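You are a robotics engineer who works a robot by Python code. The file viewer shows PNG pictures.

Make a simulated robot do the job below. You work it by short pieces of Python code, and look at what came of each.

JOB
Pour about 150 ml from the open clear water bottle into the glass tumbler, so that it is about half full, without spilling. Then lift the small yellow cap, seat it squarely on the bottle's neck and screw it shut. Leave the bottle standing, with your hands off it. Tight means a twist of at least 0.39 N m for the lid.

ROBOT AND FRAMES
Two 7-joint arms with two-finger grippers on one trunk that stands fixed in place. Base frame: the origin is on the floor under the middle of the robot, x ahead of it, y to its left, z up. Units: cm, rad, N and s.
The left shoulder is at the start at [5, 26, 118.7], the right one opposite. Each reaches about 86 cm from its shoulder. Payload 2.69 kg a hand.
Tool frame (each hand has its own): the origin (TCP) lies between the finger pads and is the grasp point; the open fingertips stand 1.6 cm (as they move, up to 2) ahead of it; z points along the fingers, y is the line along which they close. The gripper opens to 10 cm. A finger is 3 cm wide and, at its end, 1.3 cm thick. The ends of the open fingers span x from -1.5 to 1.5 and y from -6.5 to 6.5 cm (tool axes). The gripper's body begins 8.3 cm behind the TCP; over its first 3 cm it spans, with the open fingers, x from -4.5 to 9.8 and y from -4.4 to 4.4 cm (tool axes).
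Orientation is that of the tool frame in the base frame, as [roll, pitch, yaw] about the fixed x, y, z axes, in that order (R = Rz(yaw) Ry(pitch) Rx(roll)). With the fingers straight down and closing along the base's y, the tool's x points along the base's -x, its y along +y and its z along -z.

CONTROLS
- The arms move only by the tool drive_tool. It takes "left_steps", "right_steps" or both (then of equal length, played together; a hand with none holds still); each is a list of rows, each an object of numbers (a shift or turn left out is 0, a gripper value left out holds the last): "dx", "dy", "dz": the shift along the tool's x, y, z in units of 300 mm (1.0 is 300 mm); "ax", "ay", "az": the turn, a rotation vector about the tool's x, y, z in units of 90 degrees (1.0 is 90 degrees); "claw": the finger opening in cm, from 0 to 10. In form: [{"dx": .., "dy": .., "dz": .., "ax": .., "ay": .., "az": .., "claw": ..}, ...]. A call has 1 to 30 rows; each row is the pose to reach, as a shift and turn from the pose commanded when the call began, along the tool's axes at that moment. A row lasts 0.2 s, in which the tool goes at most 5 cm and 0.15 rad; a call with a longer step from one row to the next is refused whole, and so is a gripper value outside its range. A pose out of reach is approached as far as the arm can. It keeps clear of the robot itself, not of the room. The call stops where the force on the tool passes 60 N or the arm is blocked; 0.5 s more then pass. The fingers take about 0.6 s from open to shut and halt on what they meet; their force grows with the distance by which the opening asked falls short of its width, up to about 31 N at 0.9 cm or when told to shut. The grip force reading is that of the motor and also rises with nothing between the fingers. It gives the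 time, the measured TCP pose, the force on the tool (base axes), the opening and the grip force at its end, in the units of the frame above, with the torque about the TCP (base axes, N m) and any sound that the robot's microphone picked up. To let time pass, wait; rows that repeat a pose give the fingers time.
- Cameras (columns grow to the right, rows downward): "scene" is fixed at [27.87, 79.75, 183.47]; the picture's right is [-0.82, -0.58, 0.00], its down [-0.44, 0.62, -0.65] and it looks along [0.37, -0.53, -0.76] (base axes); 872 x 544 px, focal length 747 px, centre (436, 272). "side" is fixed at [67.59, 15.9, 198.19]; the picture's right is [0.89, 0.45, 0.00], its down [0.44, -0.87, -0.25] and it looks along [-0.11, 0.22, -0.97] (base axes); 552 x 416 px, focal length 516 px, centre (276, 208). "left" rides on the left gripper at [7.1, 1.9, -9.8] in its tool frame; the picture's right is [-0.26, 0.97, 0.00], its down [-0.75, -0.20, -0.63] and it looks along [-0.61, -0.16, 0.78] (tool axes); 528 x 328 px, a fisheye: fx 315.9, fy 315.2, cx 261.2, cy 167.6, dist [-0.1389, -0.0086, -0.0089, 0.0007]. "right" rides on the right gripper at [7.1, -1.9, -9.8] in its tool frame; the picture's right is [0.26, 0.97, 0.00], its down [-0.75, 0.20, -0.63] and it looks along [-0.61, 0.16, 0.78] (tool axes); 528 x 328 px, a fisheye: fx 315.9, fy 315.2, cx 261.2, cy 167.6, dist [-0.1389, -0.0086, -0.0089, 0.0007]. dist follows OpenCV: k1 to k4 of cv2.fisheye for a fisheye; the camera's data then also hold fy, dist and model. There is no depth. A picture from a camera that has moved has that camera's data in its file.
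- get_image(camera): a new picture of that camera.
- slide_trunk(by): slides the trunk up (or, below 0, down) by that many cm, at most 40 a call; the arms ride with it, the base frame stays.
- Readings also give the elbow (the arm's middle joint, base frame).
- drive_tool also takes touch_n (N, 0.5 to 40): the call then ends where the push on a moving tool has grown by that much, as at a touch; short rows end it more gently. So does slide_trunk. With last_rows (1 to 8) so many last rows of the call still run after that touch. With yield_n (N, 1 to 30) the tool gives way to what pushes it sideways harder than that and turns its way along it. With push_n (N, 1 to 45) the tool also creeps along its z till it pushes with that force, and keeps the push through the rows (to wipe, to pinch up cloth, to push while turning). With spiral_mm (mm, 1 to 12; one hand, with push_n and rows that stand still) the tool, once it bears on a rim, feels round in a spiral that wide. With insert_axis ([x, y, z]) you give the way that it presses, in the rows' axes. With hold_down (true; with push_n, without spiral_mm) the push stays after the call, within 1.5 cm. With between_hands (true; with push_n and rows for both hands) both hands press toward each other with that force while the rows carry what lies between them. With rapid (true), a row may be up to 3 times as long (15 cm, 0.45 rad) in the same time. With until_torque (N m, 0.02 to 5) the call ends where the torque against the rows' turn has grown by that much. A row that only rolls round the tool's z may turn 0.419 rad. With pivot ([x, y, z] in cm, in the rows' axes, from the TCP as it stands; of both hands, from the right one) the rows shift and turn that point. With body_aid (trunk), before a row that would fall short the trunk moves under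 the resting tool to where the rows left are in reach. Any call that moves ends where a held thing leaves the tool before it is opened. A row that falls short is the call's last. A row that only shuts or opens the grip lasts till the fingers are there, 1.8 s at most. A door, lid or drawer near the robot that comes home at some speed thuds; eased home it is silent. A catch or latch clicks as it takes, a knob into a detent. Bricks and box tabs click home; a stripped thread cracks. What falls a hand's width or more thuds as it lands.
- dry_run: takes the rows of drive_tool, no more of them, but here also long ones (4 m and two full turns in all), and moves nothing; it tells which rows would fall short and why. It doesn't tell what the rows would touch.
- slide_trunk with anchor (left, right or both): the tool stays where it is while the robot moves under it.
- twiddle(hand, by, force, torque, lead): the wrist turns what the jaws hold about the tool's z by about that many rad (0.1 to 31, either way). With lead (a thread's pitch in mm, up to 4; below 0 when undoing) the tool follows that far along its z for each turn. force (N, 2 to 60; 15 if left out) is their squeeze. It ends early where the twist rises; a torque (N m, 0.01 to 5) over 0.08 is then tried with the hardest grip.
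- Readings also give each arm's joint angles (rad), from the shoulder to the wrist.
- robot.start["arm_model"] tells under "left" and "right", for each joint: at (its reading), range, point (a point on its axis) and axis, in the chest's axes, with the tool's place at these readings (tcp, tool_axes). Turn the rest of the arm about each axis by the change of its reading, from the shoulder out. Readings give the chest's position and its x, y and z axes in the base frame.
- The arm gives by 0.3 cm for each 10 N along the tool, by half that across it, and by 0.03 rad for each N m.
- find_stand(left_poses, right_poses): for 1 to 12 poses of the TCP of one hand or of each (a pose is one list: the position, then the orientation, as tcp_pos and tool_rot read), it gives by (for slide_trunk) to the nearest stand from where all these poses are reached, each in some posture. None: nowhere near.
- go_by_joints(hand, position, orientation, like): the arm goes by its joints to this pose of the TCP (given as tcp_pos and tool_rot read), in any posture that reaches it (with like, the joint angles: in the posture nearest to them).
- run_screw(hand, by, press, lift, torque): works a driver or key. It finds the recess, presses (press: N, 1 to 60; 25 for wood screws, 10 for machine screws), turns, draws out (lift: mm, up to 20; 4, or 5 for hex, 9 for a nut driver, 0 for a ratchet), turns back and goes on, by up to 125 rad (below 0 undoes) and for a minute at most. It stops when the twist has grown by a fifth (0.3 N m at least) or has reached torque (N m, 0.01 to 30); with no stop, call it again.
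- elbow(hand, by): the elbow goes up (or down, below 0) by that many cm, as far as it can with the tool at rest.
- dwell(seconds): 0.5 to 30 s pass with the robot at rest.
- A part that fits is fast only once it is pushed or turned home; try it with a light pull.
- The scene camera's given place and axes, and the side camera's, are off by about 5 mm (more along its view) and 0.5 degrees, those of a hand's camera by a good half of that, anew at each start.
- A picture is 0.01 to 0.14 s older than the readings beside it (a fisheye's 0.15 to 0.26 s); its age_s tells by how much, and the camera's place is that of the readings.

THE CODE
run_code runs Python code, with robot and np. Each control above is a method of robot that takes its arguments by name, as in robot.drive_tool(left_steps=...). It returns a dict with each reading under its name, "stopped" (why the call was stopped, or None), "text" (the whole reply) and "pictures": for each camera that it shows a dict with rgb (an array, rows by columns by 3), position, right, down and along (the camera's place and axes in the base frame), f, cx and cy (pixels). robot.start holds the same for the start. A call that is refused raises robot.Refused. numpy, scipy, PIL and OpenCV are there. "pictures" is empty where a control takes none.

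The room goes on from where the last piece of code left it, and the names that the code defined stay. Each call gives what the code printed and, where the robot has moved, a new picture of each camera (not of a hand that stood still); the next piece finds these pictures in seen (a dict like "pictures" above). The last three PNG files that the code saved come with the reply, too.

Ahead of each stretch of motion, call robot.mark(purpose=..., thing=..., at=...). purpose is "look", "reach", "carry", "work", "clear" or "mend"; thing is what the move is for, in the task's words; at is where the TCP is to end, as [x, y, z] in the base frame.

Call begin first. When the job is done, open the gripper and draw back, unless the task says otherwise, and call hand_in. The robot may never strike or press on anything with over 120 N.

Request:
begin()

```text
The code runs in /workdir/runs/start0.
t: 0.0
left_tcp_pos: [24.57, 28.52, 127.4]
left_tool_rot: [3.141, 0.002, -3.139]
left_contact_force: [-0.5, 0.5, -0.8]
left_moment: [0.04, 0.0, -0.01]
left_opening: 9.99
left_gripper_force: 0.1
left_joint angles: [0.182, 2.265, 0.625, 2.119, -0.541, 1.745, -2.32]
left_elbow: [2.46, 50.47, 140.61]
right_tcp_pos: [30.71, 1.02, 123.05]
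right_tool_rot: [-3.141, 0.001, -3.141]
right_contact_force: [-0.5, -0.1, 0.7]
right_moment: [0.01, 0.0, 0.04]
right_opening: 10.02
right_gripper_force: 0.1
right_joint angles: [2.012, 0.155, -1.229, 1.749, -1.045, 1.861, -1.395]
right_elbow: [34.63, -28.94, 133.06]
trunk travel left (down, up): [-24.5, 7.7]
chest position: [0.05, -0.07, 118.69]
chest axes: [[1.0, 0.0004, 0.0], [-0.0004, 1.0, 0.0], [0.0, 0.0, 1.0]]
at 0 s; pictures: scene, right, left, side
```

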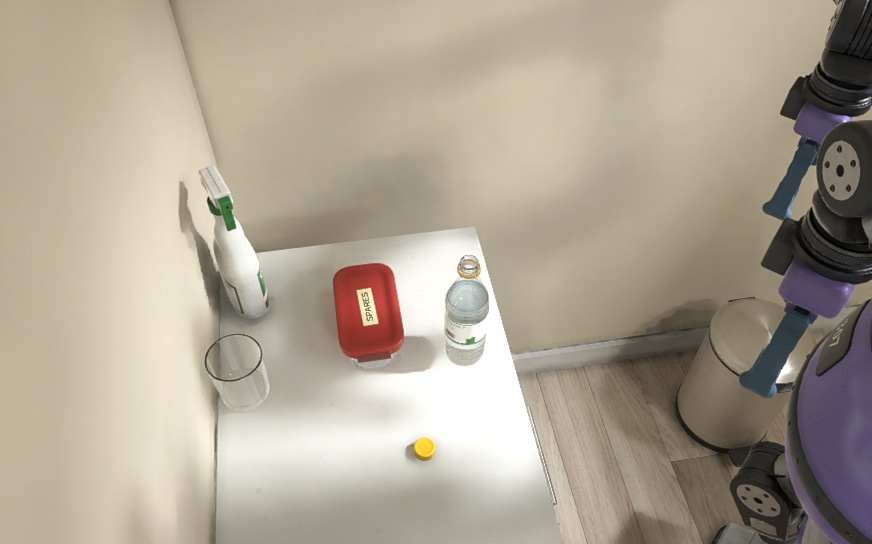

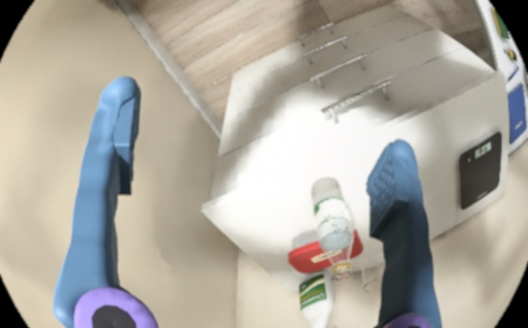

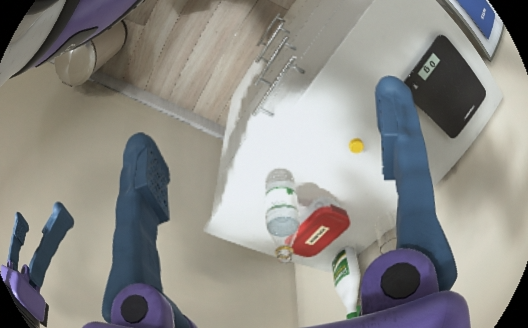

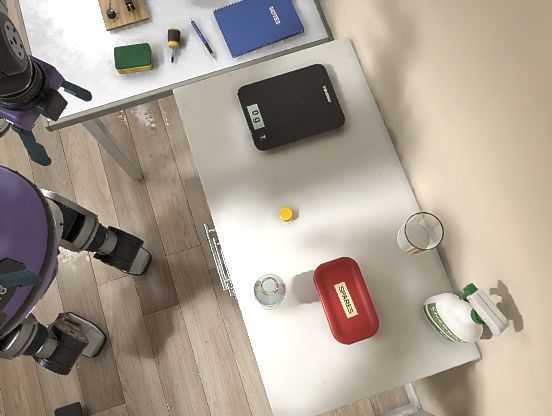

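```python
import numpy as np, cv2, json
from PIL import Image
S=robot.start
print([k for k in S.keys()])
for k,v in S['pictures'].items():
    print(k,{a:(b if a!='rgb' else b.shape) for a,b in v.items()})
print(S['arm_model'])
def crop(pic,x0,y0,x1,y1,s,name):
    im=pic['rgb'] if isinstance(pic,dict) else pic
    c=cv2.resize(np.ascontiguousarray(im[y0:y1,x0:x1]),None,fx=s,fy=s,interpolation=cv2.INTER_CUBIC)
    Image.fromarray(c).save(name)
P=S['pictures']
crop(P['scene'],180,230,520,480,4,'a.png')
crop(P['side'],230,180,530,370,4,'b.png')
```

```text
['stopped', 'text', 't', 'left_tcp_pos', 'left_tool_rot', 'left_contact_force', 'left_moment', 'left_opening', 'left_gripper_force', 'left_joint angles', 'left_elbow', 'right_tcp_pos', 'right_tool_rot', 'right_contact_force', 'right_moment', 'right_opening', 'right_gripper_force', 'right_joint angles', 'right_elbow', 'trunk travel left (down, up)', 'chest position', 'chest axes', 'pictures', 'arm_model']
scene {'position': array([ 27.87,  79.75, 183.47]), 'right': array([-0.8164, -0.5775,  0.    ]), 'down': array([-0.4394,  0.6212, -0.6488]), 'along': array([ 0.3747, -0.5297, -0.761 ]), 'f': 747.3, 'cx': 436.0, 'cy': 272.0, 'age_s': 0.028, 'rgb': (544, 872, 3)}
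right {'position': array([ 23.77,  -0.98, 132.84]), 'right': array([-2.578e-01,  9.662e-01,  2.000e-04]), 'down': array([0.751 , 0.2003, 0.6291]), 'along': array([ 0.6079,  0.1623, -0.7773]), 'f': 315.9, 'cx': 261.2, 'cy': 167.6, 'fy': 315.2, 'dist': array([-0.1389, -0.0086, -0.0089,  0.0007]), 'model': 'fisheye', 'age_s': 0.204, 'rgb': (328, 528, 3)}
left {'position': array([ 17.64,  30.22, 137.36]), 'right': array([0.2569, 0.9664, 0.0012]), 'down': array([ 0.7508, -0.2003,  0.6295]), 'along': array([ 0.6086, -0.1608, -0.7771]), 'f': 315.9, 'cx': 261.2, 'cy': 167.6, 'fy': 315.2, 'dist': array([-0.1389, -0.0086, -0.0089,  0.0007]), 'model': 'fisheye', 'age_s': 0.233, 'rgb': (328, 528, 3)}
side {'position': array([ 67.59,  15.9 , 198.19]), 'right': array([0.8933, 0.4494, 0.    ]), 'down': array([ 0.4355, -0.8657, -0.2468]), 'along': array([-0.1109,  0.2205, -0.9691]), 'f': 515.9, 'cx': 276.0, 'cy': 208.0, 'age_s': 0.039, 'rgb': (416, 552, 3)}
{'left': {'at': [0.18169, 2.26491, 0.62535, 2.11953, -0.54105, 1.74603, -2.32024], 'range': [[-1.15192, 2.96706], [-0.40143, 2.56563], [-2.56563, 2.56563], [0.03491, 2.51327], [-2.86234, 2.86234], [-2.00713, 2.00713], [-3.00197, 3.00197]], 'point': [[5.0, 19.14, 0.0], [5.0, 26.0, 0.0], [3.86, 33.61, 6.23], [2.62, 50.61, 21.94], [10.04, 44.16, 25.42], [24.65, 28.48, 29.21], [24.65, 28.48, 23.71]], 'axis': [[0.0, -1.0, 0.0], [0.9835, 0.0, 0.1807], [0.1156, -0.7686, -0.6292], [0.6883, 0.5187, -0.5071], [-0.6713, 0.7204, -0.1742], [0.7316, 0.6817, 0.0001], [0.0, -0.0001, 1.0]], 'slides': [False, False, False, False, False, False, False], 'tcp': [24.65, 28.48, 8.71], 'tool_axes': [[-1.0, -0.0006, 0.0], [-0.0006, 1.0, 0.0001], [0.0, 0.0001, -1.0]]}, 'right': {'at': [2.01219, 0.15499, -1.22836, 1.74812, -1.04598, 1.86035, -1.39365], 'range':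 [[-1.15192, 2.96706], [-0.40143, 2.56563], [-2.56563, 2.56563], [0.03491, 2.51327], [-2.86234, 2.86234], [-2.00713, 2.00713], [-3.00197, 3.00197]], 'point': [[5.0, -19.14, 0.0], [5.0, -26.0, 0.0], [13.84, -27.53, 4.18], [34.46, -29.23, 14.66], [34.48, -19.55, 18.54], [30.79, 0.98, 24.76], [30.79, 0.98, 19.26]], 'axis': [[0.0, -1.0, 0.0], [0.4272, 0.0, -0.9042], [0.8933, -0.1544, 0.4221], [-0.4493, -0.3318, 0.8295], [-0.1694, 0.9433, 0.2856], [-0.9843, -0.1768, 0.0002], [-0.0002, 0.0001, -1.0]], 'slides': [False, False, False, False, False, False, False], 'tcp': [30.79, 0.98, 4.26], 'tool_axes': [[-1.0, -0.0006, 0.0002], [-0.0006, 1.0, 0.0001], [-0.0002, 0.0001, -1.0]]}}
at 0 s; pictures: a.png, b.png
```

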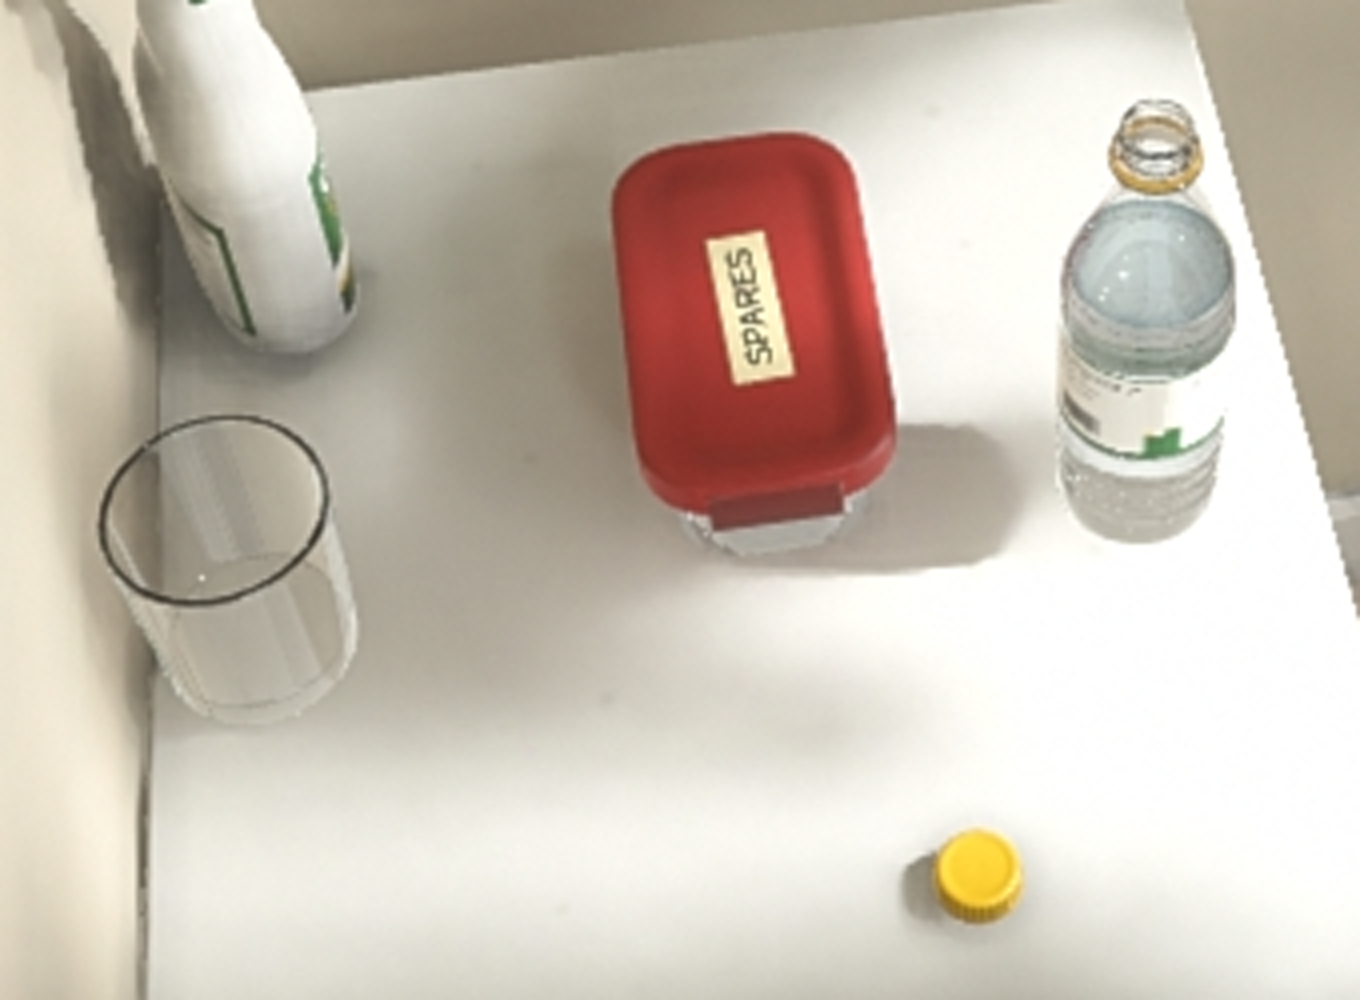

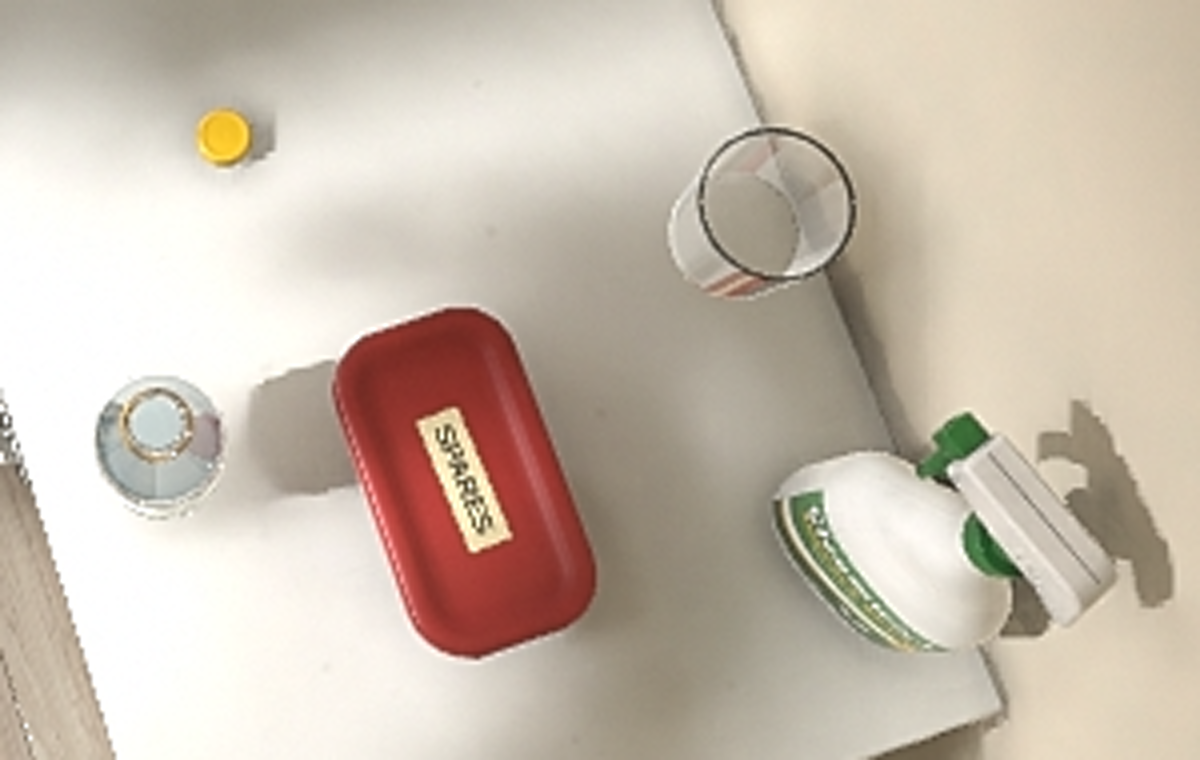

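```python
from scipy.spatial.transform import Rotation as Rot
from scipy.optimize import least_squares
def ray(p,u,v):
    if p.get('model')=='fisheye':
        K=np.array([[p['f'],0,p['cx']],[0,p['fy'],p['cy']],[0,0,1]])
        x,y=cv2.fisheye.undistortPoints(np.array([[[u,v]]],float),K,np.array(p['dist'],float))[0,0]
    else:
        x=(u-p['cx'])/p['f'];y=(v-p['cy'])/p['f']
    d=x*p['right']+y*p['down']+p['along']
    return np.array(p['position'],float),d/np.linalg.norm(d)
def proj(p,X):
    X=np.atleast_2d(np.array(X,float))-p['position']
    c=np.stack([X@p['right'],X@p['down'],X@p['along']],1)
    if p.get('model')=='fisheye':
        r=np.hypot(c[:,0],c[:,1]);th=np.arctan2(r,c[:,2]);k=p['dist']
        td=th*(1+k[0]*th**2+k[1]*th**4+k[2]*th**6+k[3]*th**8)
        return np.stack([p['cx']+p['f']*td*c[:,0]/np.maximum(r,1e-9),p['cy']+p['fy']*td*c[:,1]/np.maximum(r,1e-9)],1)
    return np.stack([p['cx']+p['f']*c[:,0]/c[:,2],p['cy']+p['f']*c[:,1]/c[:,2]],1)
def tri(obs):
    A=np.zeros((3,3));b=np.zeros(3);rs=[ray(*o) for o in obs]
    for o,d in rs:
        M=np.eye(3)-np.outer(d,d);A+=M;b+=M@o
    X=np.linalg.solve(A,b)
    return X.round(2),[round(float(np.linalg.norm(np.cross(X-o,d))),2) for o,d in rs]
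def onz(p,u,v,z):
    o,d=ray(p,u,v);return (o+d*(z-o[2])/d[2]).round(2)
sc,sd=P['scene'],P['side']
A=lambda u,v:(sc,180+u/4,230+v/4)
B=lambda u,v:(sd,230+u/4,180+v/4)
print('cap top',tri([A(979,866),B(224,137)]))
print('mouth',tri([A(1160,128),B(157,422)]))
print('glass rim',tri([A(215,510),B(778,203)]))
print('label c',tri([A(750,307),B(464,479)]))
print('label corner',tri([A(707,238),B(511,538)]),tri([A(794,376),B(418,421)]))
print('table corner', tri([(sc,475,226.5),(P['left'],205,230),(P['right'],201,208)]))
print('cap',tri([A(979,866),B(224,137),(P['left'],357,146)]))
print('mouth',tri([A(1160,128),B(157,422),(P['left'],285,255),(P['right'],342,271)]))
crop(P['scene'],430,240,510,380,8,'a.png')
crop(P['left'],190,100,440,320,5,'b.png')
crop(P['right'],190,130,440,328,5,'c.png')
```

```text
cap top (array([57.56, 40.59, 88.34]), [0.06, 0.06])
mouth (array([ 62.35,  23.38, 108.22]), [0.15, 0.15])
glass rim (array([84.75, 48.25, 96.41]), [0.03, 0.03])
label c (array([76.58, 29.01, 93.78]), [0.07, 0.07])
label corner (array([79.89, 27.43, 93.98]), [0.02, 0.02]) (array([73.28, 30.57, 93.7 ]), [0.1, 0.1])
table corner (array([76.38, -1.15, 84.75]), [0.76, 0.57, 0.2])
cap (array([57.47, 40.39, 86.87]), [0.6, 0.54, 0.62])
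mouth (array([ 62.3 ,  22.98, 106.65]), [0.81, 0.62, 0.64, 0.19])
at 0 s; pictures: a.png, b.png, c.png
```

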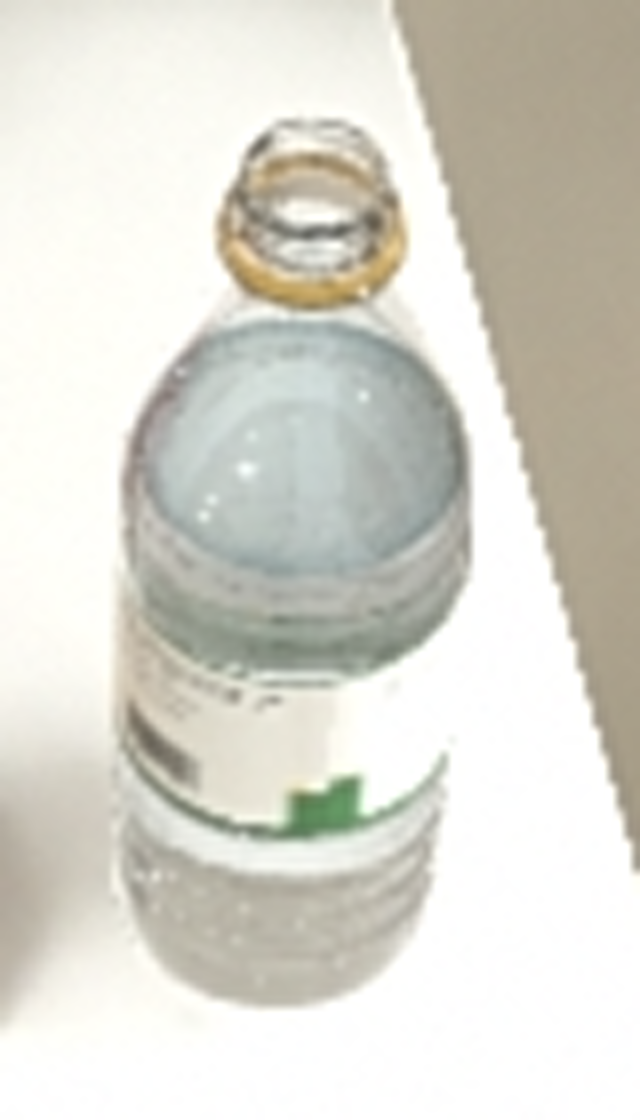

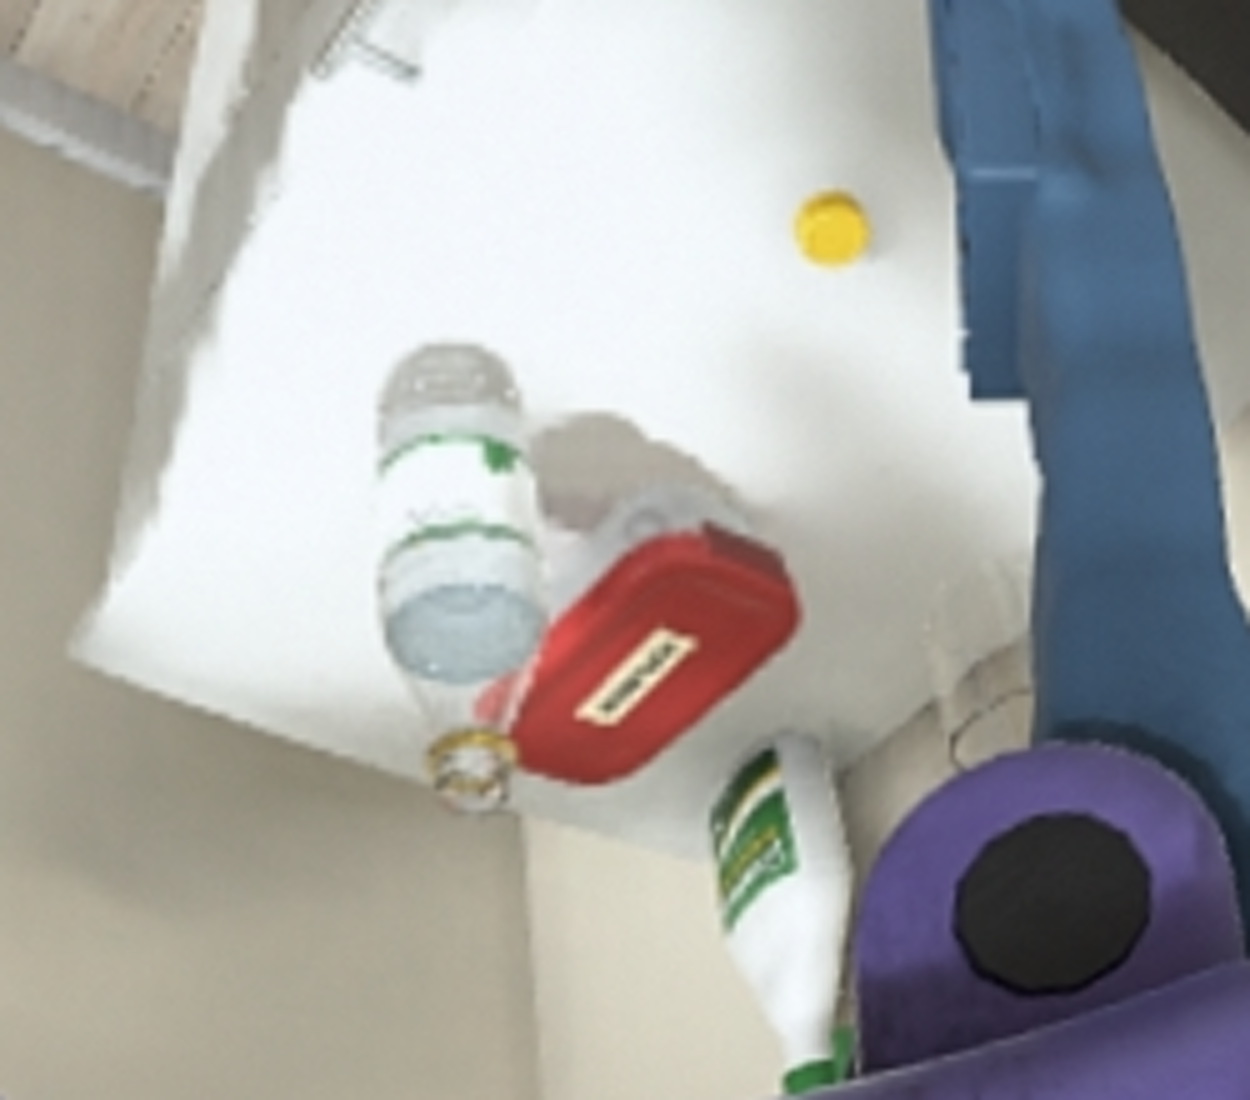

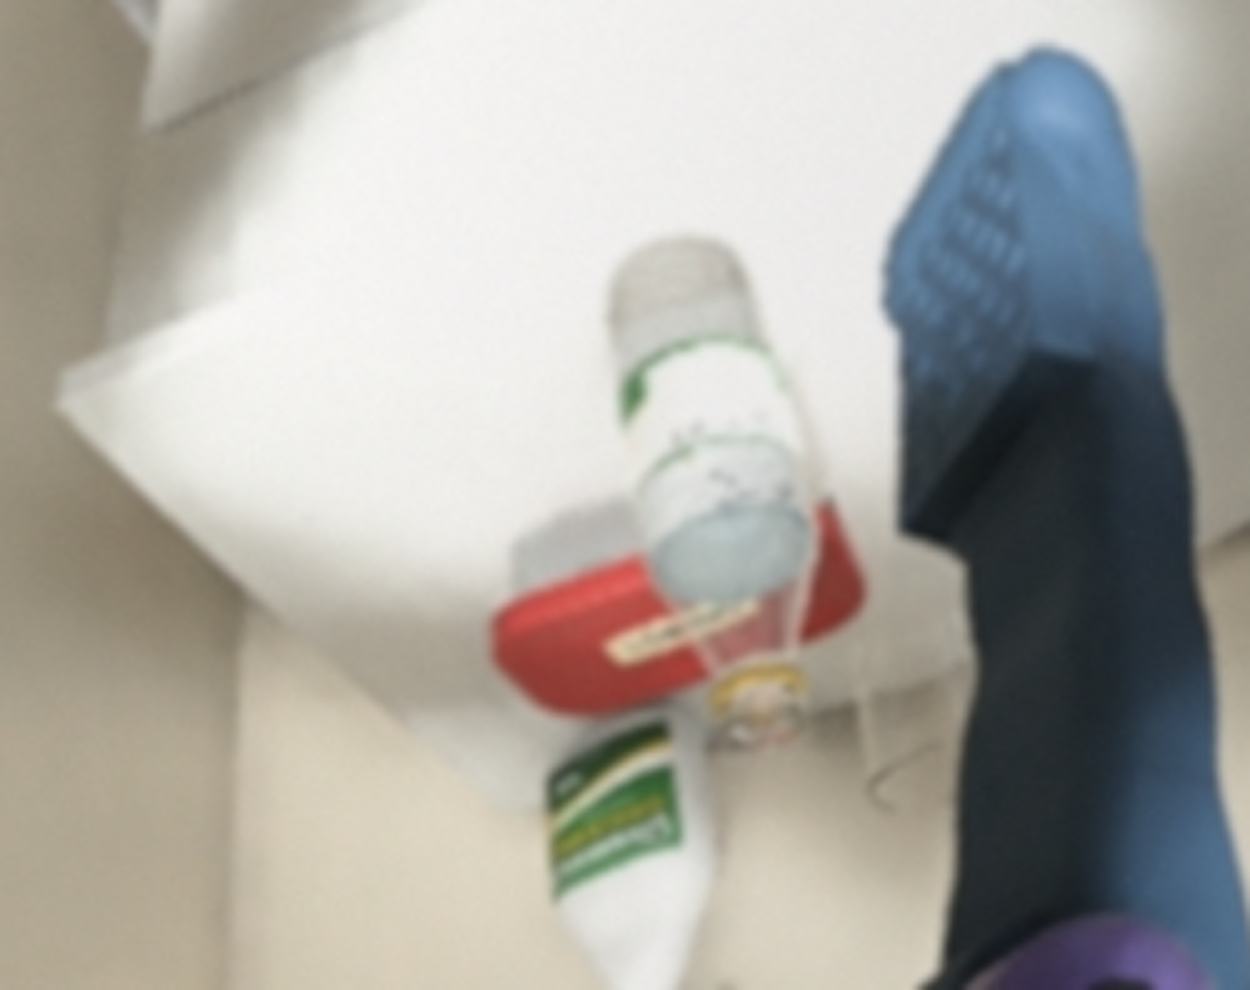

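```python
r=robot.get_image(camera='scene');print(r.keys())
def getp(c,n=1):
    ps=[]
    for i in range(n):
        r=robot.get_image(camera=c);ps.append(r['pictures'][c] if 'pictures' in r else r)
    p=dict(ps[-1]);p['rgb']=np.mean([q['rgb'].astype(float) for q in ps],0).round().astype(np.uint8);return p
crop(P['scene'],700,0,872,420,4,'a.png')
crop(P['side'],0,0,400,200,4,'b.png')
crop(P['left'],370,0,528,170,6,'c.png')
```

```text
dict_keys(['stopped', 'text', 'taken', 'pictures'])
at 0 s; pictures: a.png, b.png, c.png
```

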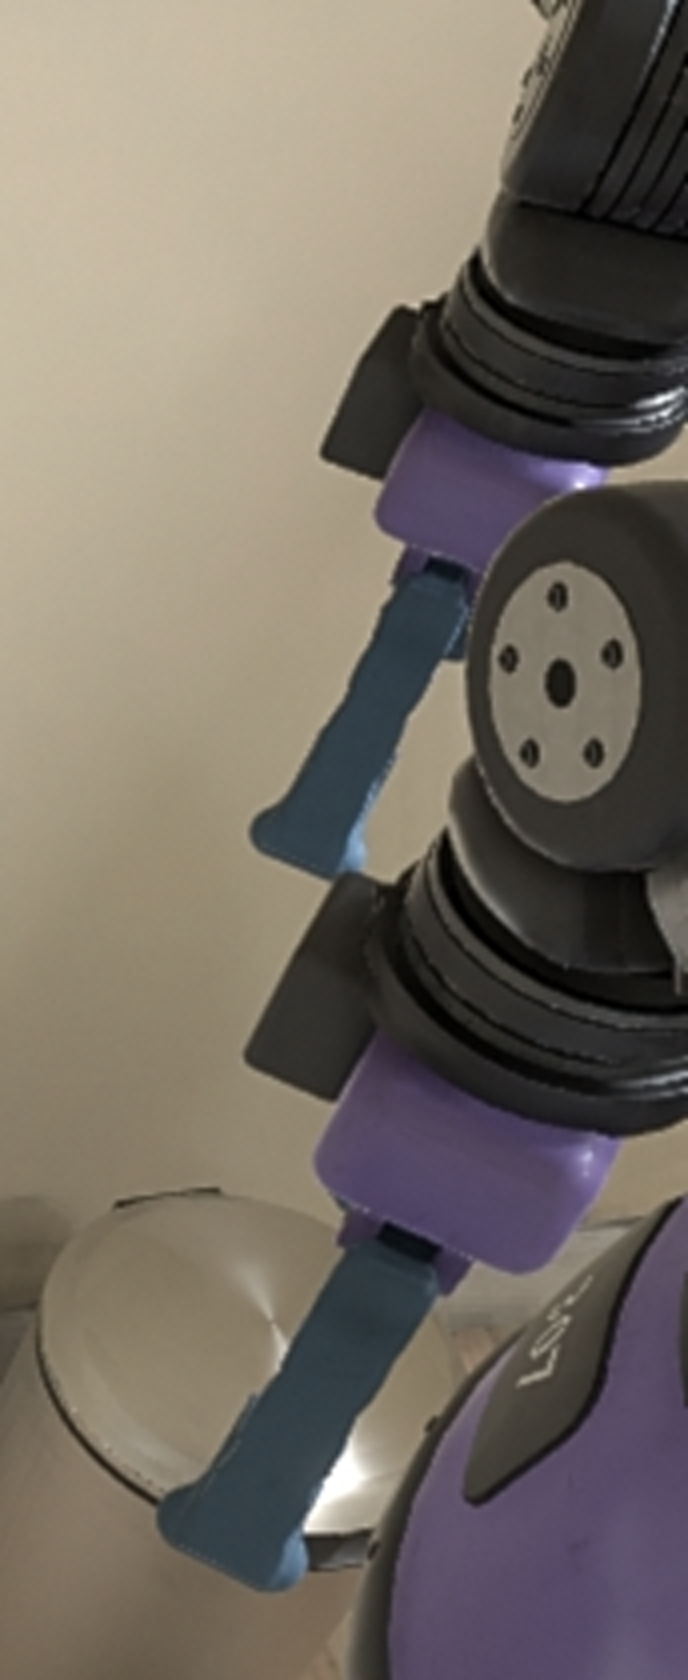

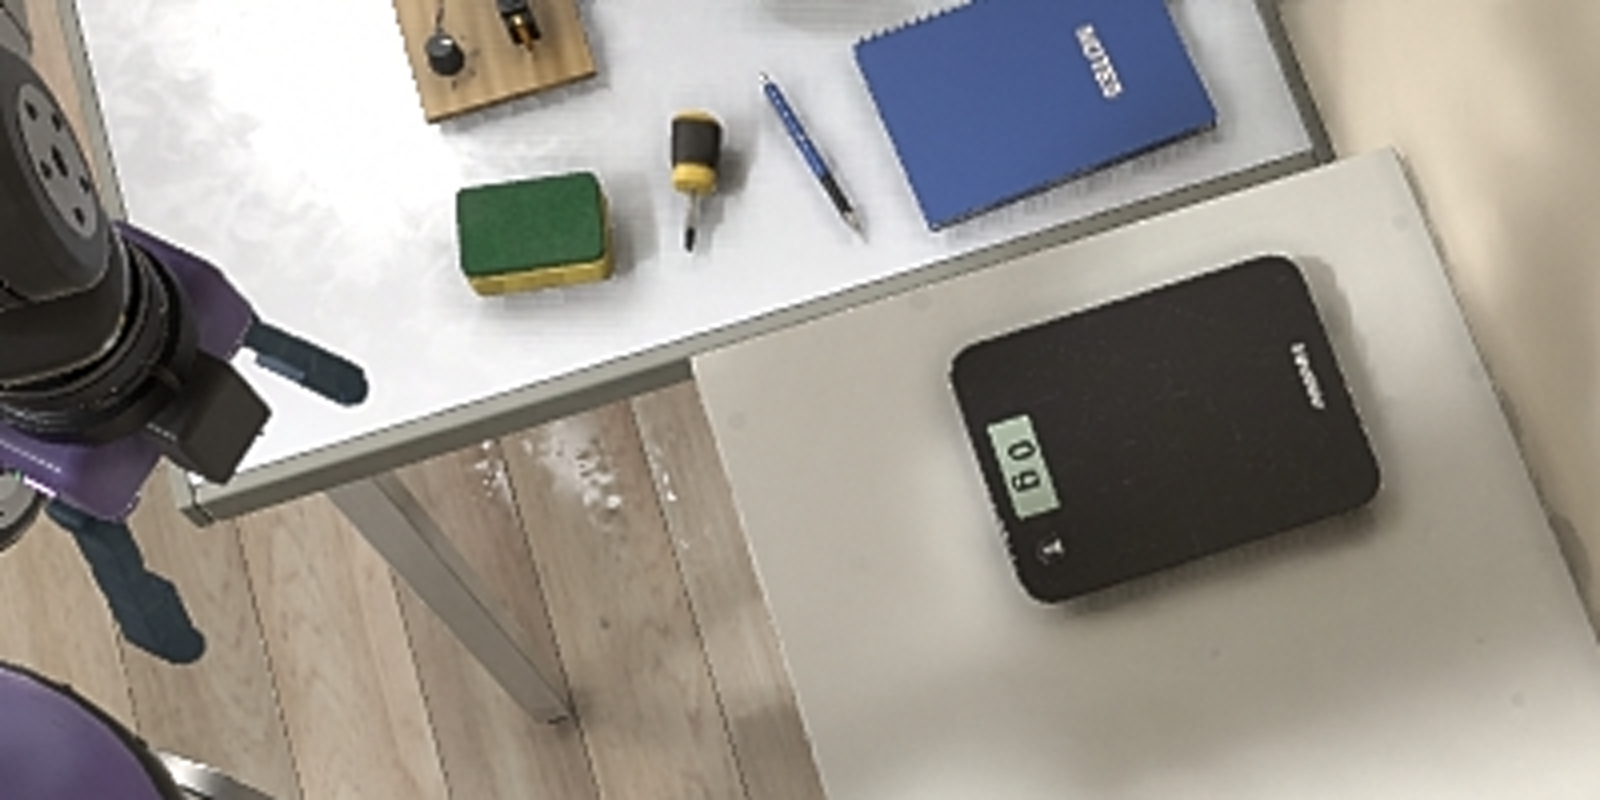

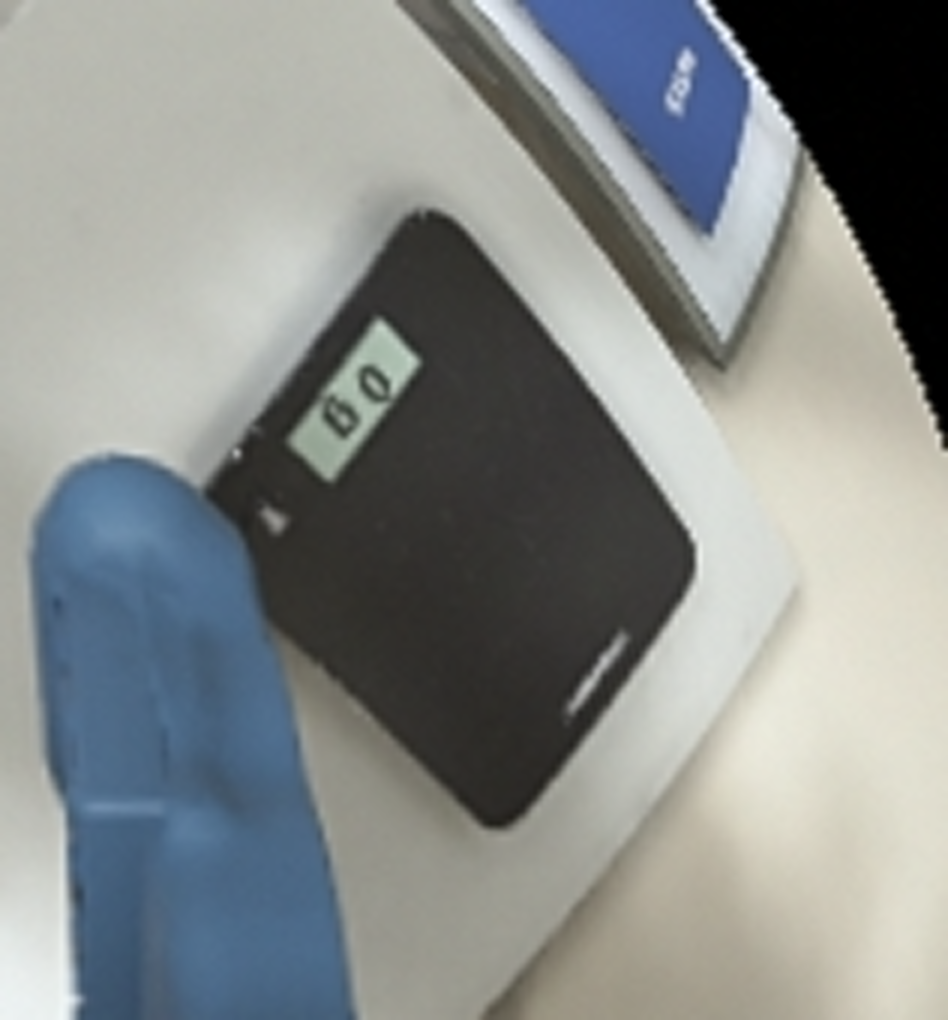

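```python
def Rm(rpy): return Rot.from_euler('xyz',rpy).as_matrix()
def cropm(pic,x0,y0,x1,y1,s,name,pts=(),curves=()):
    im=pic['rgb']
    c=cv2.resize(np.ascontiguousarray(im[y0:y1,x0:x1]),None,fx=s,fy=s,interpolation=cv2.INTER_CUBIC)
    off=0.5 if pic.get('model')=='fisheye' else 0
    for X in pts:
        u,v=(proj(pic,X)[0]+off-[x0,y0])*s
        if abs(u)<1e4 and abs(v)<1e4: cv2.drawMarker(c,(int(round(u)),int(round(v))),(255,0,255),cv2.MARKER_CROSS,12,1)
    for C in curves:
        q=((proj(pic,C)+off-[x0,y0])*s).round().astype(np.int32)
        cv2.polylines(c,[q],False,(255,0,0),1,cv2.LINE_AA)
    if name: Image.fromarray(c).save(name)
    return c
pts=[]
for h in ('left','right'):
    R=Rm(S[h+'_tool_rot']);p=np.array(S[h+'_tcp_pos'])
    for sx in(-1.5,1.5):
        for sy in (-5.7,5.7): pts.append(p+R@[sx,sy,1.6])
cropm(sc,700,100,872,420,4,'a.png',pts)
cropm(sd,0,40,130,330,5,'b.png',pts)
crop(P['right'],420,0,528,230,6,'c.png')
```

```text
at 0 s; pictures: a.png, b.png, c.png
```

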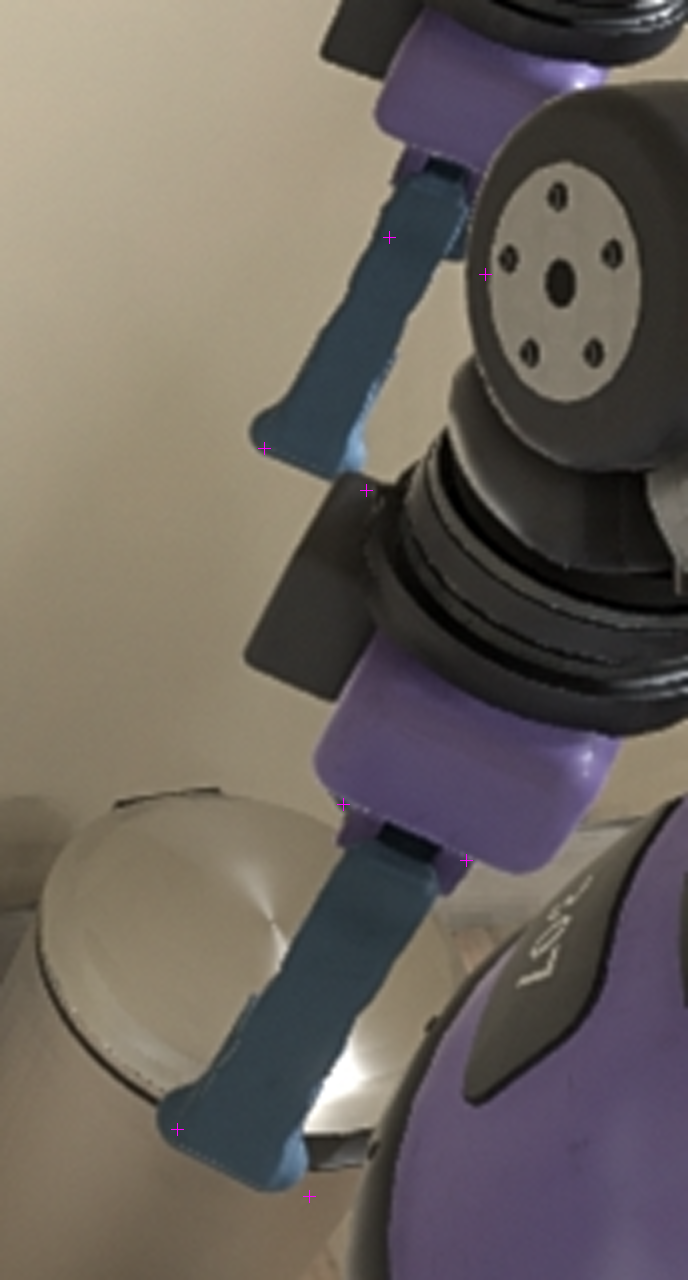

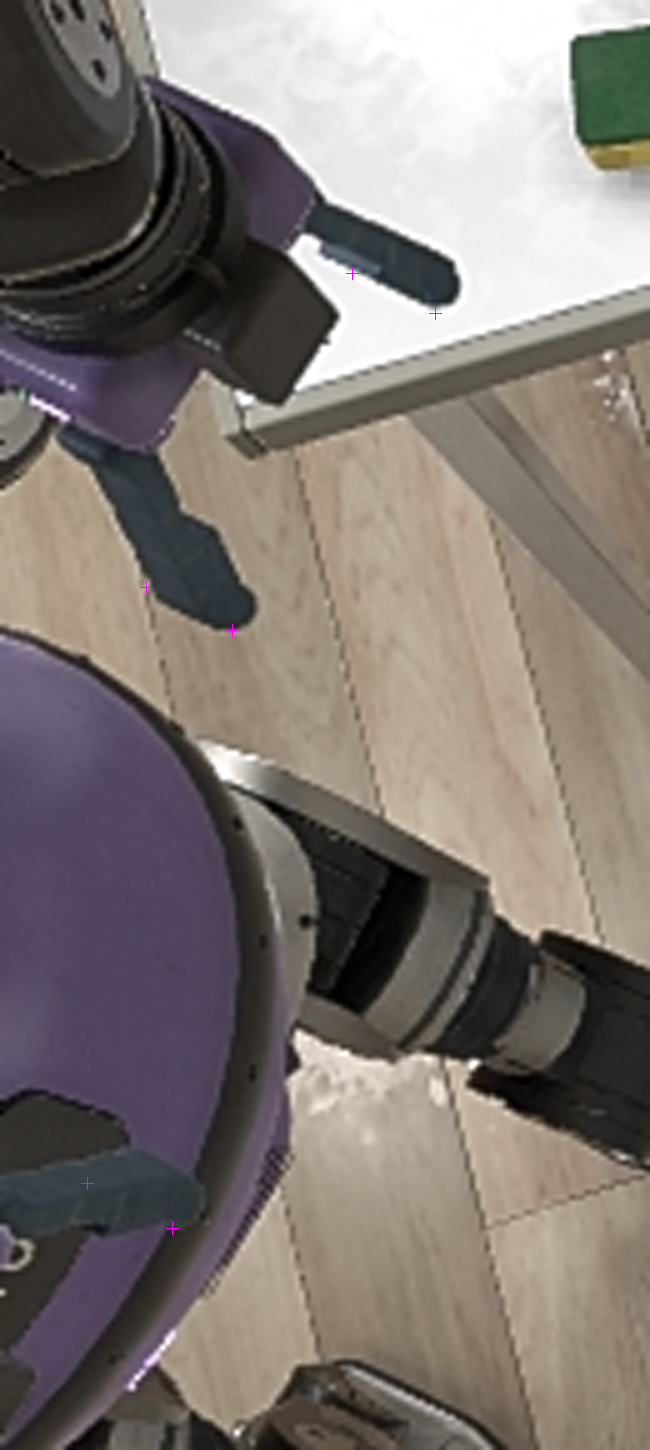

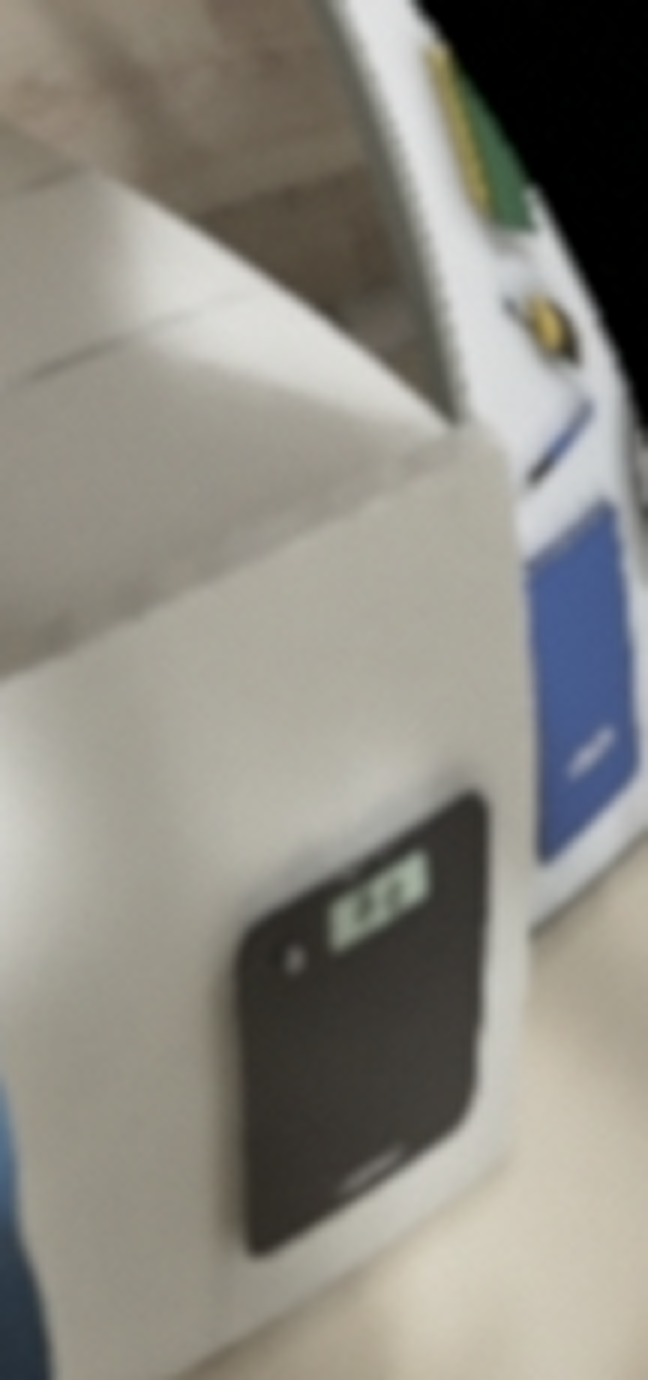

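```python
def mk(p,name,x0,y0,s):
    off=0.5 if p.get('model')=='fisheye' else 0
    return lambda u,v,w=1.0:(name,p,x0+u/s-off,y0+v/s-off,w)
L1=mk(P['left'],'left',190,100,5);L2=mk(P['left'],'left',370,0,6)
R1=mk(P['right'],'right',190,130,5);R2=mk(P['right'],'right',420,0,6)
C1=mk(sc,'scene',180,230,4);C2=mk(sc,'scene',430,240,8);C3=mk(sc,'scene',700,100,4);C0=mk(sc,'scene',0,0,1)
D1=mk(sd,'side',230,180,4);D2=mk(sd,'side',0,0,4);D3=mk(sd,'side',0,40,5)
feats={
'cap':[C1(979,866),D1(224,137),L1(833,235)],
'ring':[C2(312,229),D1(157,425),L1(473,760),R1(760,692)],
'mouth':[C2(315,176),D1(156,421),L1(473,783),R1(762,724)],
'water':[C2(303,447),D1(159,441,.5),L1(464,633),R1(730,553)],
'label':[C1(750,307),D1(464,479),L1(636,676)],
'tNR':[C0(475,226.5),L1(70,655),R1(58,403)],
'disp':[D2(1023,467),L2(354,400),R2(379,901)],
'T':[D2(1051,549),L2(274,518),R2(294,960)],
'logo':[D2(1308,376),L2(597,675),R2(370,1168)],
'notes':[D2(1099,61),L2(680,82),R2(592,1259)],
'tFL':[D2(1394,147),L2(800,582)],
}
Rl=Rm(S['left_tool_rot']);pl=np.array(S['left_tcp_pos']);Rr=Rm(S['right_tool_rot']);pr=np.array(S['right_tcp_pos'])
known=[(pl+Rl@[0,5.7,1.0],C3(231,1141,.4)),(pr+Rr@[0,5.7,1.0],C3(310,444,.4)),
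(pl+Rl@[-1.1,5.7,1.0],D3(439,284,.5)),(pl+Rl@[-1.1,-5.7,1.0],D3(233,605,.5)),(pr+Rr@[-1.1,5.7,1.0],D3(182,1199,.5))]
cams=['scene','side','left','right']
def corr(p,d):
    q=dict(p);M=np.stack([p['right'],p['down'],p['along']],1)
    q['position']=p['position']+M@d[:3];M2=M@Rot.from_rotvec(d[3:]).as_matrix()
    q['right'],q['down'],q['along']=M2.T;return q
def BA(feats,known,extra=None,verbose=True):
    names=list(feats)
    X0=[tri([(o[1],o[2],o[3]) for o in feats[n]])[0] for n in names]
    sig={'scene':[.4,.4,.7,.007,.007,.007],'side':[.4,.4,.7,.007,.007,.007],'left':[.2,.2,.35,.004,.004,.004],'right':[.2,.2,.35,.004,.004,.004]}
    def res(x):
        D={c:x[6*i:6*i+6] for i,c in enumerate(cams)};X=x[24:].reshape(-1,3);r=[]
        for n,Xi in zip(names,X):
            for c,p,u,v,w in feats[n]: r+=list((proj(corr(p,D[c]),Xi)[0]-[u,v])*w/0.6)
        for Xi,(c,p,u,v,w) in known: r+=list((proj(corr(p,D[c]),Xi)[0]-[u,v])*w/0.6)
        for c in cams: r+=list(D[c]/sig[c])
        if extra: r+=extra(dict(zip(names,X)))
        return np.array(r)
    s=least_squares(res,np.r_[np.zeros(24),np.ravel(X0)],x_scale='jac')
    D={c:s.x[6*i:6*i+6] for i,c in enumerate(cams)};X=dict(zip(names,s.x[24:].reshape(-1,3)))
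    sd_=np.sqrt(np.diag(np.linalg.inv(s.jac.T@s.jac)))[24:].reshape(-1,3)
    if verbose:
        print('cost',s.cost,len(s.fun),len(s.x))
        for c in cams: print(c,D[c].round(4))
        for n,e in zip(names,sd_): print(n,X[n].round(2),e.round(2),[(o[0],(proj(corr(o[1],D[o[0]]),X[n])[0]-o[2:4]).round(1).tolist()) for o in feats[n]])
        for Xi,o in known: print('k',o[0],(proj(corr(o[1],D[o[0]]),Xi)[0]-o[2:4]).round(1))
    return D,X
def ex(X):
    return list((X['ring'][:2]-X['mouth'][:2])/.03)+list((X['ring'][:2]-X['water'][:2])/.05)+[(X['tNR'][2]-X['tFL'][2])/.1,(X['disp'][2]-X['logo'][2])/.1,(X['disp'][2]-X['T'][2])/.1]
D,X=BA(feats,known,ex)
```

```text
cost 3823.986072924908 111 57
scene [-0.0377  0.5188  1.4558  0.0017  0.0136 -0.    ]
side [-1.0823  0.2118  0.8939 -0.0054 -0.0015  0.0092]
left [ 1.072   1.1055 -0.1976  0.0172 -0.0188  0.0292]
right [-1.104  -0.4621  0.5153 -0.0174  0.0052 -0.0636]
cap [56.65 39.54 87.84] [0.21 0.17 0.34] [('scene', [-0.6, -0.4]), ('side', [-0.3, -0.9]), ('left', [-0.9, -0.5])]
ring [ 61.31  22.44 106.03] [0.18 0.13 0.23] [('scene', [0.3, 0.4]), ('side', [-0.8, -0.5]), ('left', [0.4, -0.4]), ('right', [-2.0, 0.8])]
mouth [ 61.31  22.45 107.26] [0.18 0.14 0.22] [('scene', [0.3, 1.0]), ('side', [-0.6, -0.2]), ('left', [0.8, 0.6]), ('right', [-1.7, 0.5])]
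water [ 61.31  22.39 100.1 ] [0.18 0.14 0.26] [('scene', [-0.3, 0.5]), ('side', [-0.8, -1.2]), ('left', [0.2, -0.2]), ('right', [0.2, 0.6])]
label [75.63 27.63 92.56] [0.28 0.18 0.36] [('scene', [-0.1, 0.2]), ('side', [-0.7, 0.8]), ('left', [0.9, 0.3])]
tNR [73.82 -0.39 87.84] [0.33 0.24 0.39] [('scene', [1.1, -1.4]), ('left', [1.8, 6.5]), ('right', [2.5, -4.7])]
disp [40.58 57.55 86.81] [0.2  0.28 0.38] [('side', [1.5, -0.3]), ('left', [-5.1, -7.8]), ('right', [-0.2, 10.8])]
T [44.47 53.8  86.85] [0.2  0.26 0.38] [('side', [2.3, -0.3]), ('left', [-4.6, -7.7]), ('right', [-0.7, 8.8])]
logo [52.86 69.81 86.87] [0.25 0.35 0.39] [('side', [0.8, 0.0]), ('left', [-3.1, -9.0]), ('right', [-2.8, 10.2])]
notes [33.63 78.83 92.86] [0.22 0.44 0.42] [('side', [-4.0, 0.8]), ('left', [12.2, 24.9]), ('right', [7.4, -32.5])]
tFL [51.56 84.98 88.01] [0.28 0.45 0.39] [('side', [1.6, 0.3]), ('left', [-1.3, -2.1])]
k scene [ 0.8 -1.1]
k scene [-3.2 -1.3]
k side [ 0.2 -0.8]
k side [ 0.7 -0.1]
k side [0.1 3. ]
at 0 s; pictures: none, as the robot has not moved
```

```python
feats['notes']=[D2(1099,61),L2(680,82,.5),R2(592,759,.5)]
D,X=BA(feats,known,ex)
```

```text
cost 12.81213639144508 111 57
scene [ 0.1921  0.0273  0.1461 -0.0039  0.003  -0.0032]
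side [-0.2102  0.2851 -0.4121 -0.0037 -0.0041  0.0027]
left [ 0.0244  0.1182 -0.3489 -0.0038 -0.0005 -0.0053]
right [-2.400e-02 -5.000e-02  6.386e-01 -4.000e-04 -1.500e-03  3.200e-03]
cap [57.21 39.98 86.8 ] [0.22 0.18 0.35] [('scene', [0.1, 0.1]), ('side', [0.1, 0.1]), ('left', [0.0, 0.2])]
ring [ 62.12  22.64 105.73] [0.18 0.14 0.23] [('scene', [0.1, -0.3]), ('side', [-0.1, -0.0]), ('left', [-0.1, -0.1]), ('right', [-0.5, -0.1])]
mouth [ 62.12  22.64 106.97] [0.18 0.14 0.23] [('scene', [0.1, 0.4]), ('side', [-0.0, 0.3]), ('left', [0.2, 0.9]), ('right', [0.1, -0.4])]
water [62.12 22.62 99.71] [0.19 0.14 0.26] [('scene', [-0.3, -0.3]), ('side', [-0.1, -0.8]), ('left', [0.2, -0.3]), ('right', [0.4, -0.1])]
label [76.53 28.24 92.17] [0.29 0.19 0.36] [('scene', [-0.0, 0.0]), ('side', [-0.0, 0.0]), ('left', [0.1, 0.0])]
tNR [75.6  -0.92 85.73] [0.35 0.25 0.41] [('scene', [0.1, 0.0]), ('left', [-0.1, 0.1]), ('right', [0.1, 0.1])]
disp [40.61 57.45 87.72] [0.2  0.27 0.38] [('side', [-0.4, -0.1]), ('left', [0.2, 0.0]), ('right', [-0.3, 0.3])]
T [44.54 53.75 87.78] [0.2  0.25 0.38] [('side', [0.5, -0.2]), ('left', [-0.2, -0.4]), ('right', [-0.4, -0.2])]
logo [52.97 70.03 87.69] [0.25 0.35 0.38] [('side', [-0.2, -0.0]), ('left', [-0.2, -0.1]), ('right', [0.3, 0.6])]
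notes [28.71 90.99 75.22] [0.3  0.66 0.75] [('side', [0.0, 0.1]), ('left', [0.6, 0.1]), ('right', [0.2, -0.5])]
tFL [50.97 87.27 85.75] [0.29 0.47 0.42] [('side', [0.2, -0.0]), ('left', [-0.3, -0.2])]
k scene [ 0.4 -0.5]
k scene [-0.6  0.5]
k side [-0.1  0.4]
k side [ 0.7 -0.3]
k side [-0.6  0.4]
at 0 s; pictures: none, as the robot has not moved
```

```python
PA={c:corr(getp(c,4),D[c]) for c in cams}
sc2,sd2=PA['scene'],PA['side']
A=lambda u,v:(sc2,180+u/4,230+v/4)
B=lambda u,v:(sd2,230+u/4,180+v/4)
G,_=tri([A(215,510),B(778,203)]);print('glass rim',G,_)
ZT=85.6
for u,v in[(702,205),(855,205),(775,128),(780,279)]:
    q=onz(*B(u,v),G[2]);print(q,np.linalg.norm(q-G))
for u,v in[(102,525),(327,497),(232,417),(195,603)]:
    q=onz(*A(u,v),G[2]);print(q,np.linalg.norm(q-G))
for n,(u,v) in dict(FR=(481,358),FL=(348.5,36.7),NL=(173,89.3),near=(277,415)).items(): print(n,onz(sd2,u,v,ZT))
print('box',[onz(*B(u,v),92.4) for u,v in[(325,355),(490,295),(612,605),(440,672)]])
print('spray top',tri([(sc2,214,181),B(1035,530)]))
print('spray base',onz(*B(850,560),ZT))
def circ(c,r,R=np.eye(3),n=60):
    t=np.linspace(0,2*np.pi,n);return np.array(c)+(R@np.stack([r*np.cos(t),r*np.sin(t),0*t])).T
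Bx=np.array([62.12,22.63])
cur=[circ([*Bx,z],r) for z,r in[(107,1.3),(105.7,1.6),(99.7,3.0),(ZT,2.8),(ZT+1,3.25)]]
cg=[circ(G,3.9),circ([G[0],G[1],ZT],3.5)]
a=cropm(sc2,430,240,510,380,8,None,curves=cur)
b=cropm(PA['left'],250,150,320,290,8,None,curves=cur)
c=cropm(PA['right'],295,160,375,300,8,None,curves=cur)
Image.fromarray(np.hstack([a,b,c])).save('a.png')
a=cropm(sc2,190,320,290,420,8,None,curves=cg);b=cropm(sd2,385,195,465,275,10,None,curves=cg)
a0=cropm(sc2,190,320,290,420,8,None);b0=cropm(sd2,385,195,465,275,10,None)
Image.fromarray(np.vstack([np.hstack([a,b]),np.hstack([a0,b0])])).save('b.png')
```

```text
glass rim [84.82 47.77 94.85] [0.01, 0.01]
[81.4  45.95 94.85] 3.8741192547468017
[88.39 49.44 94.85] 3.94129420368488
[83.17 51.37 94.85] 3.960113634733217
[86.43 44.19 94.85] 3.9253662249527856
[87.58 50.52 94.85] 3.8961647809095585
[81.97 45.07 94.85] 3.9258756984907177
[87.2  44.54 94.85] 4.01214406521003
[82.61 50.9  94.85] 3.8315793088490215
FR [107.46  30.75  85.6 ]
FL [50.91 87.35 85.6 ]
NL [19.19 55.74 85.6 ]
near [74.2   1.52 85.6 ]
box [array([67.48, 30.75, 92.4 ]), array([73.78, 37.38, 92.4 ]), array([85.72, 25.89, 92.4 ]), array([79.4 , 19.11, 92.4 ])]
spray top (array([ 96.8 ,  34.57, 112.1 ]), [0.18, 0.18])
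spray base [97.3  34.39 85.6 ]
at 0 s; pictures: a.png, b.png
```

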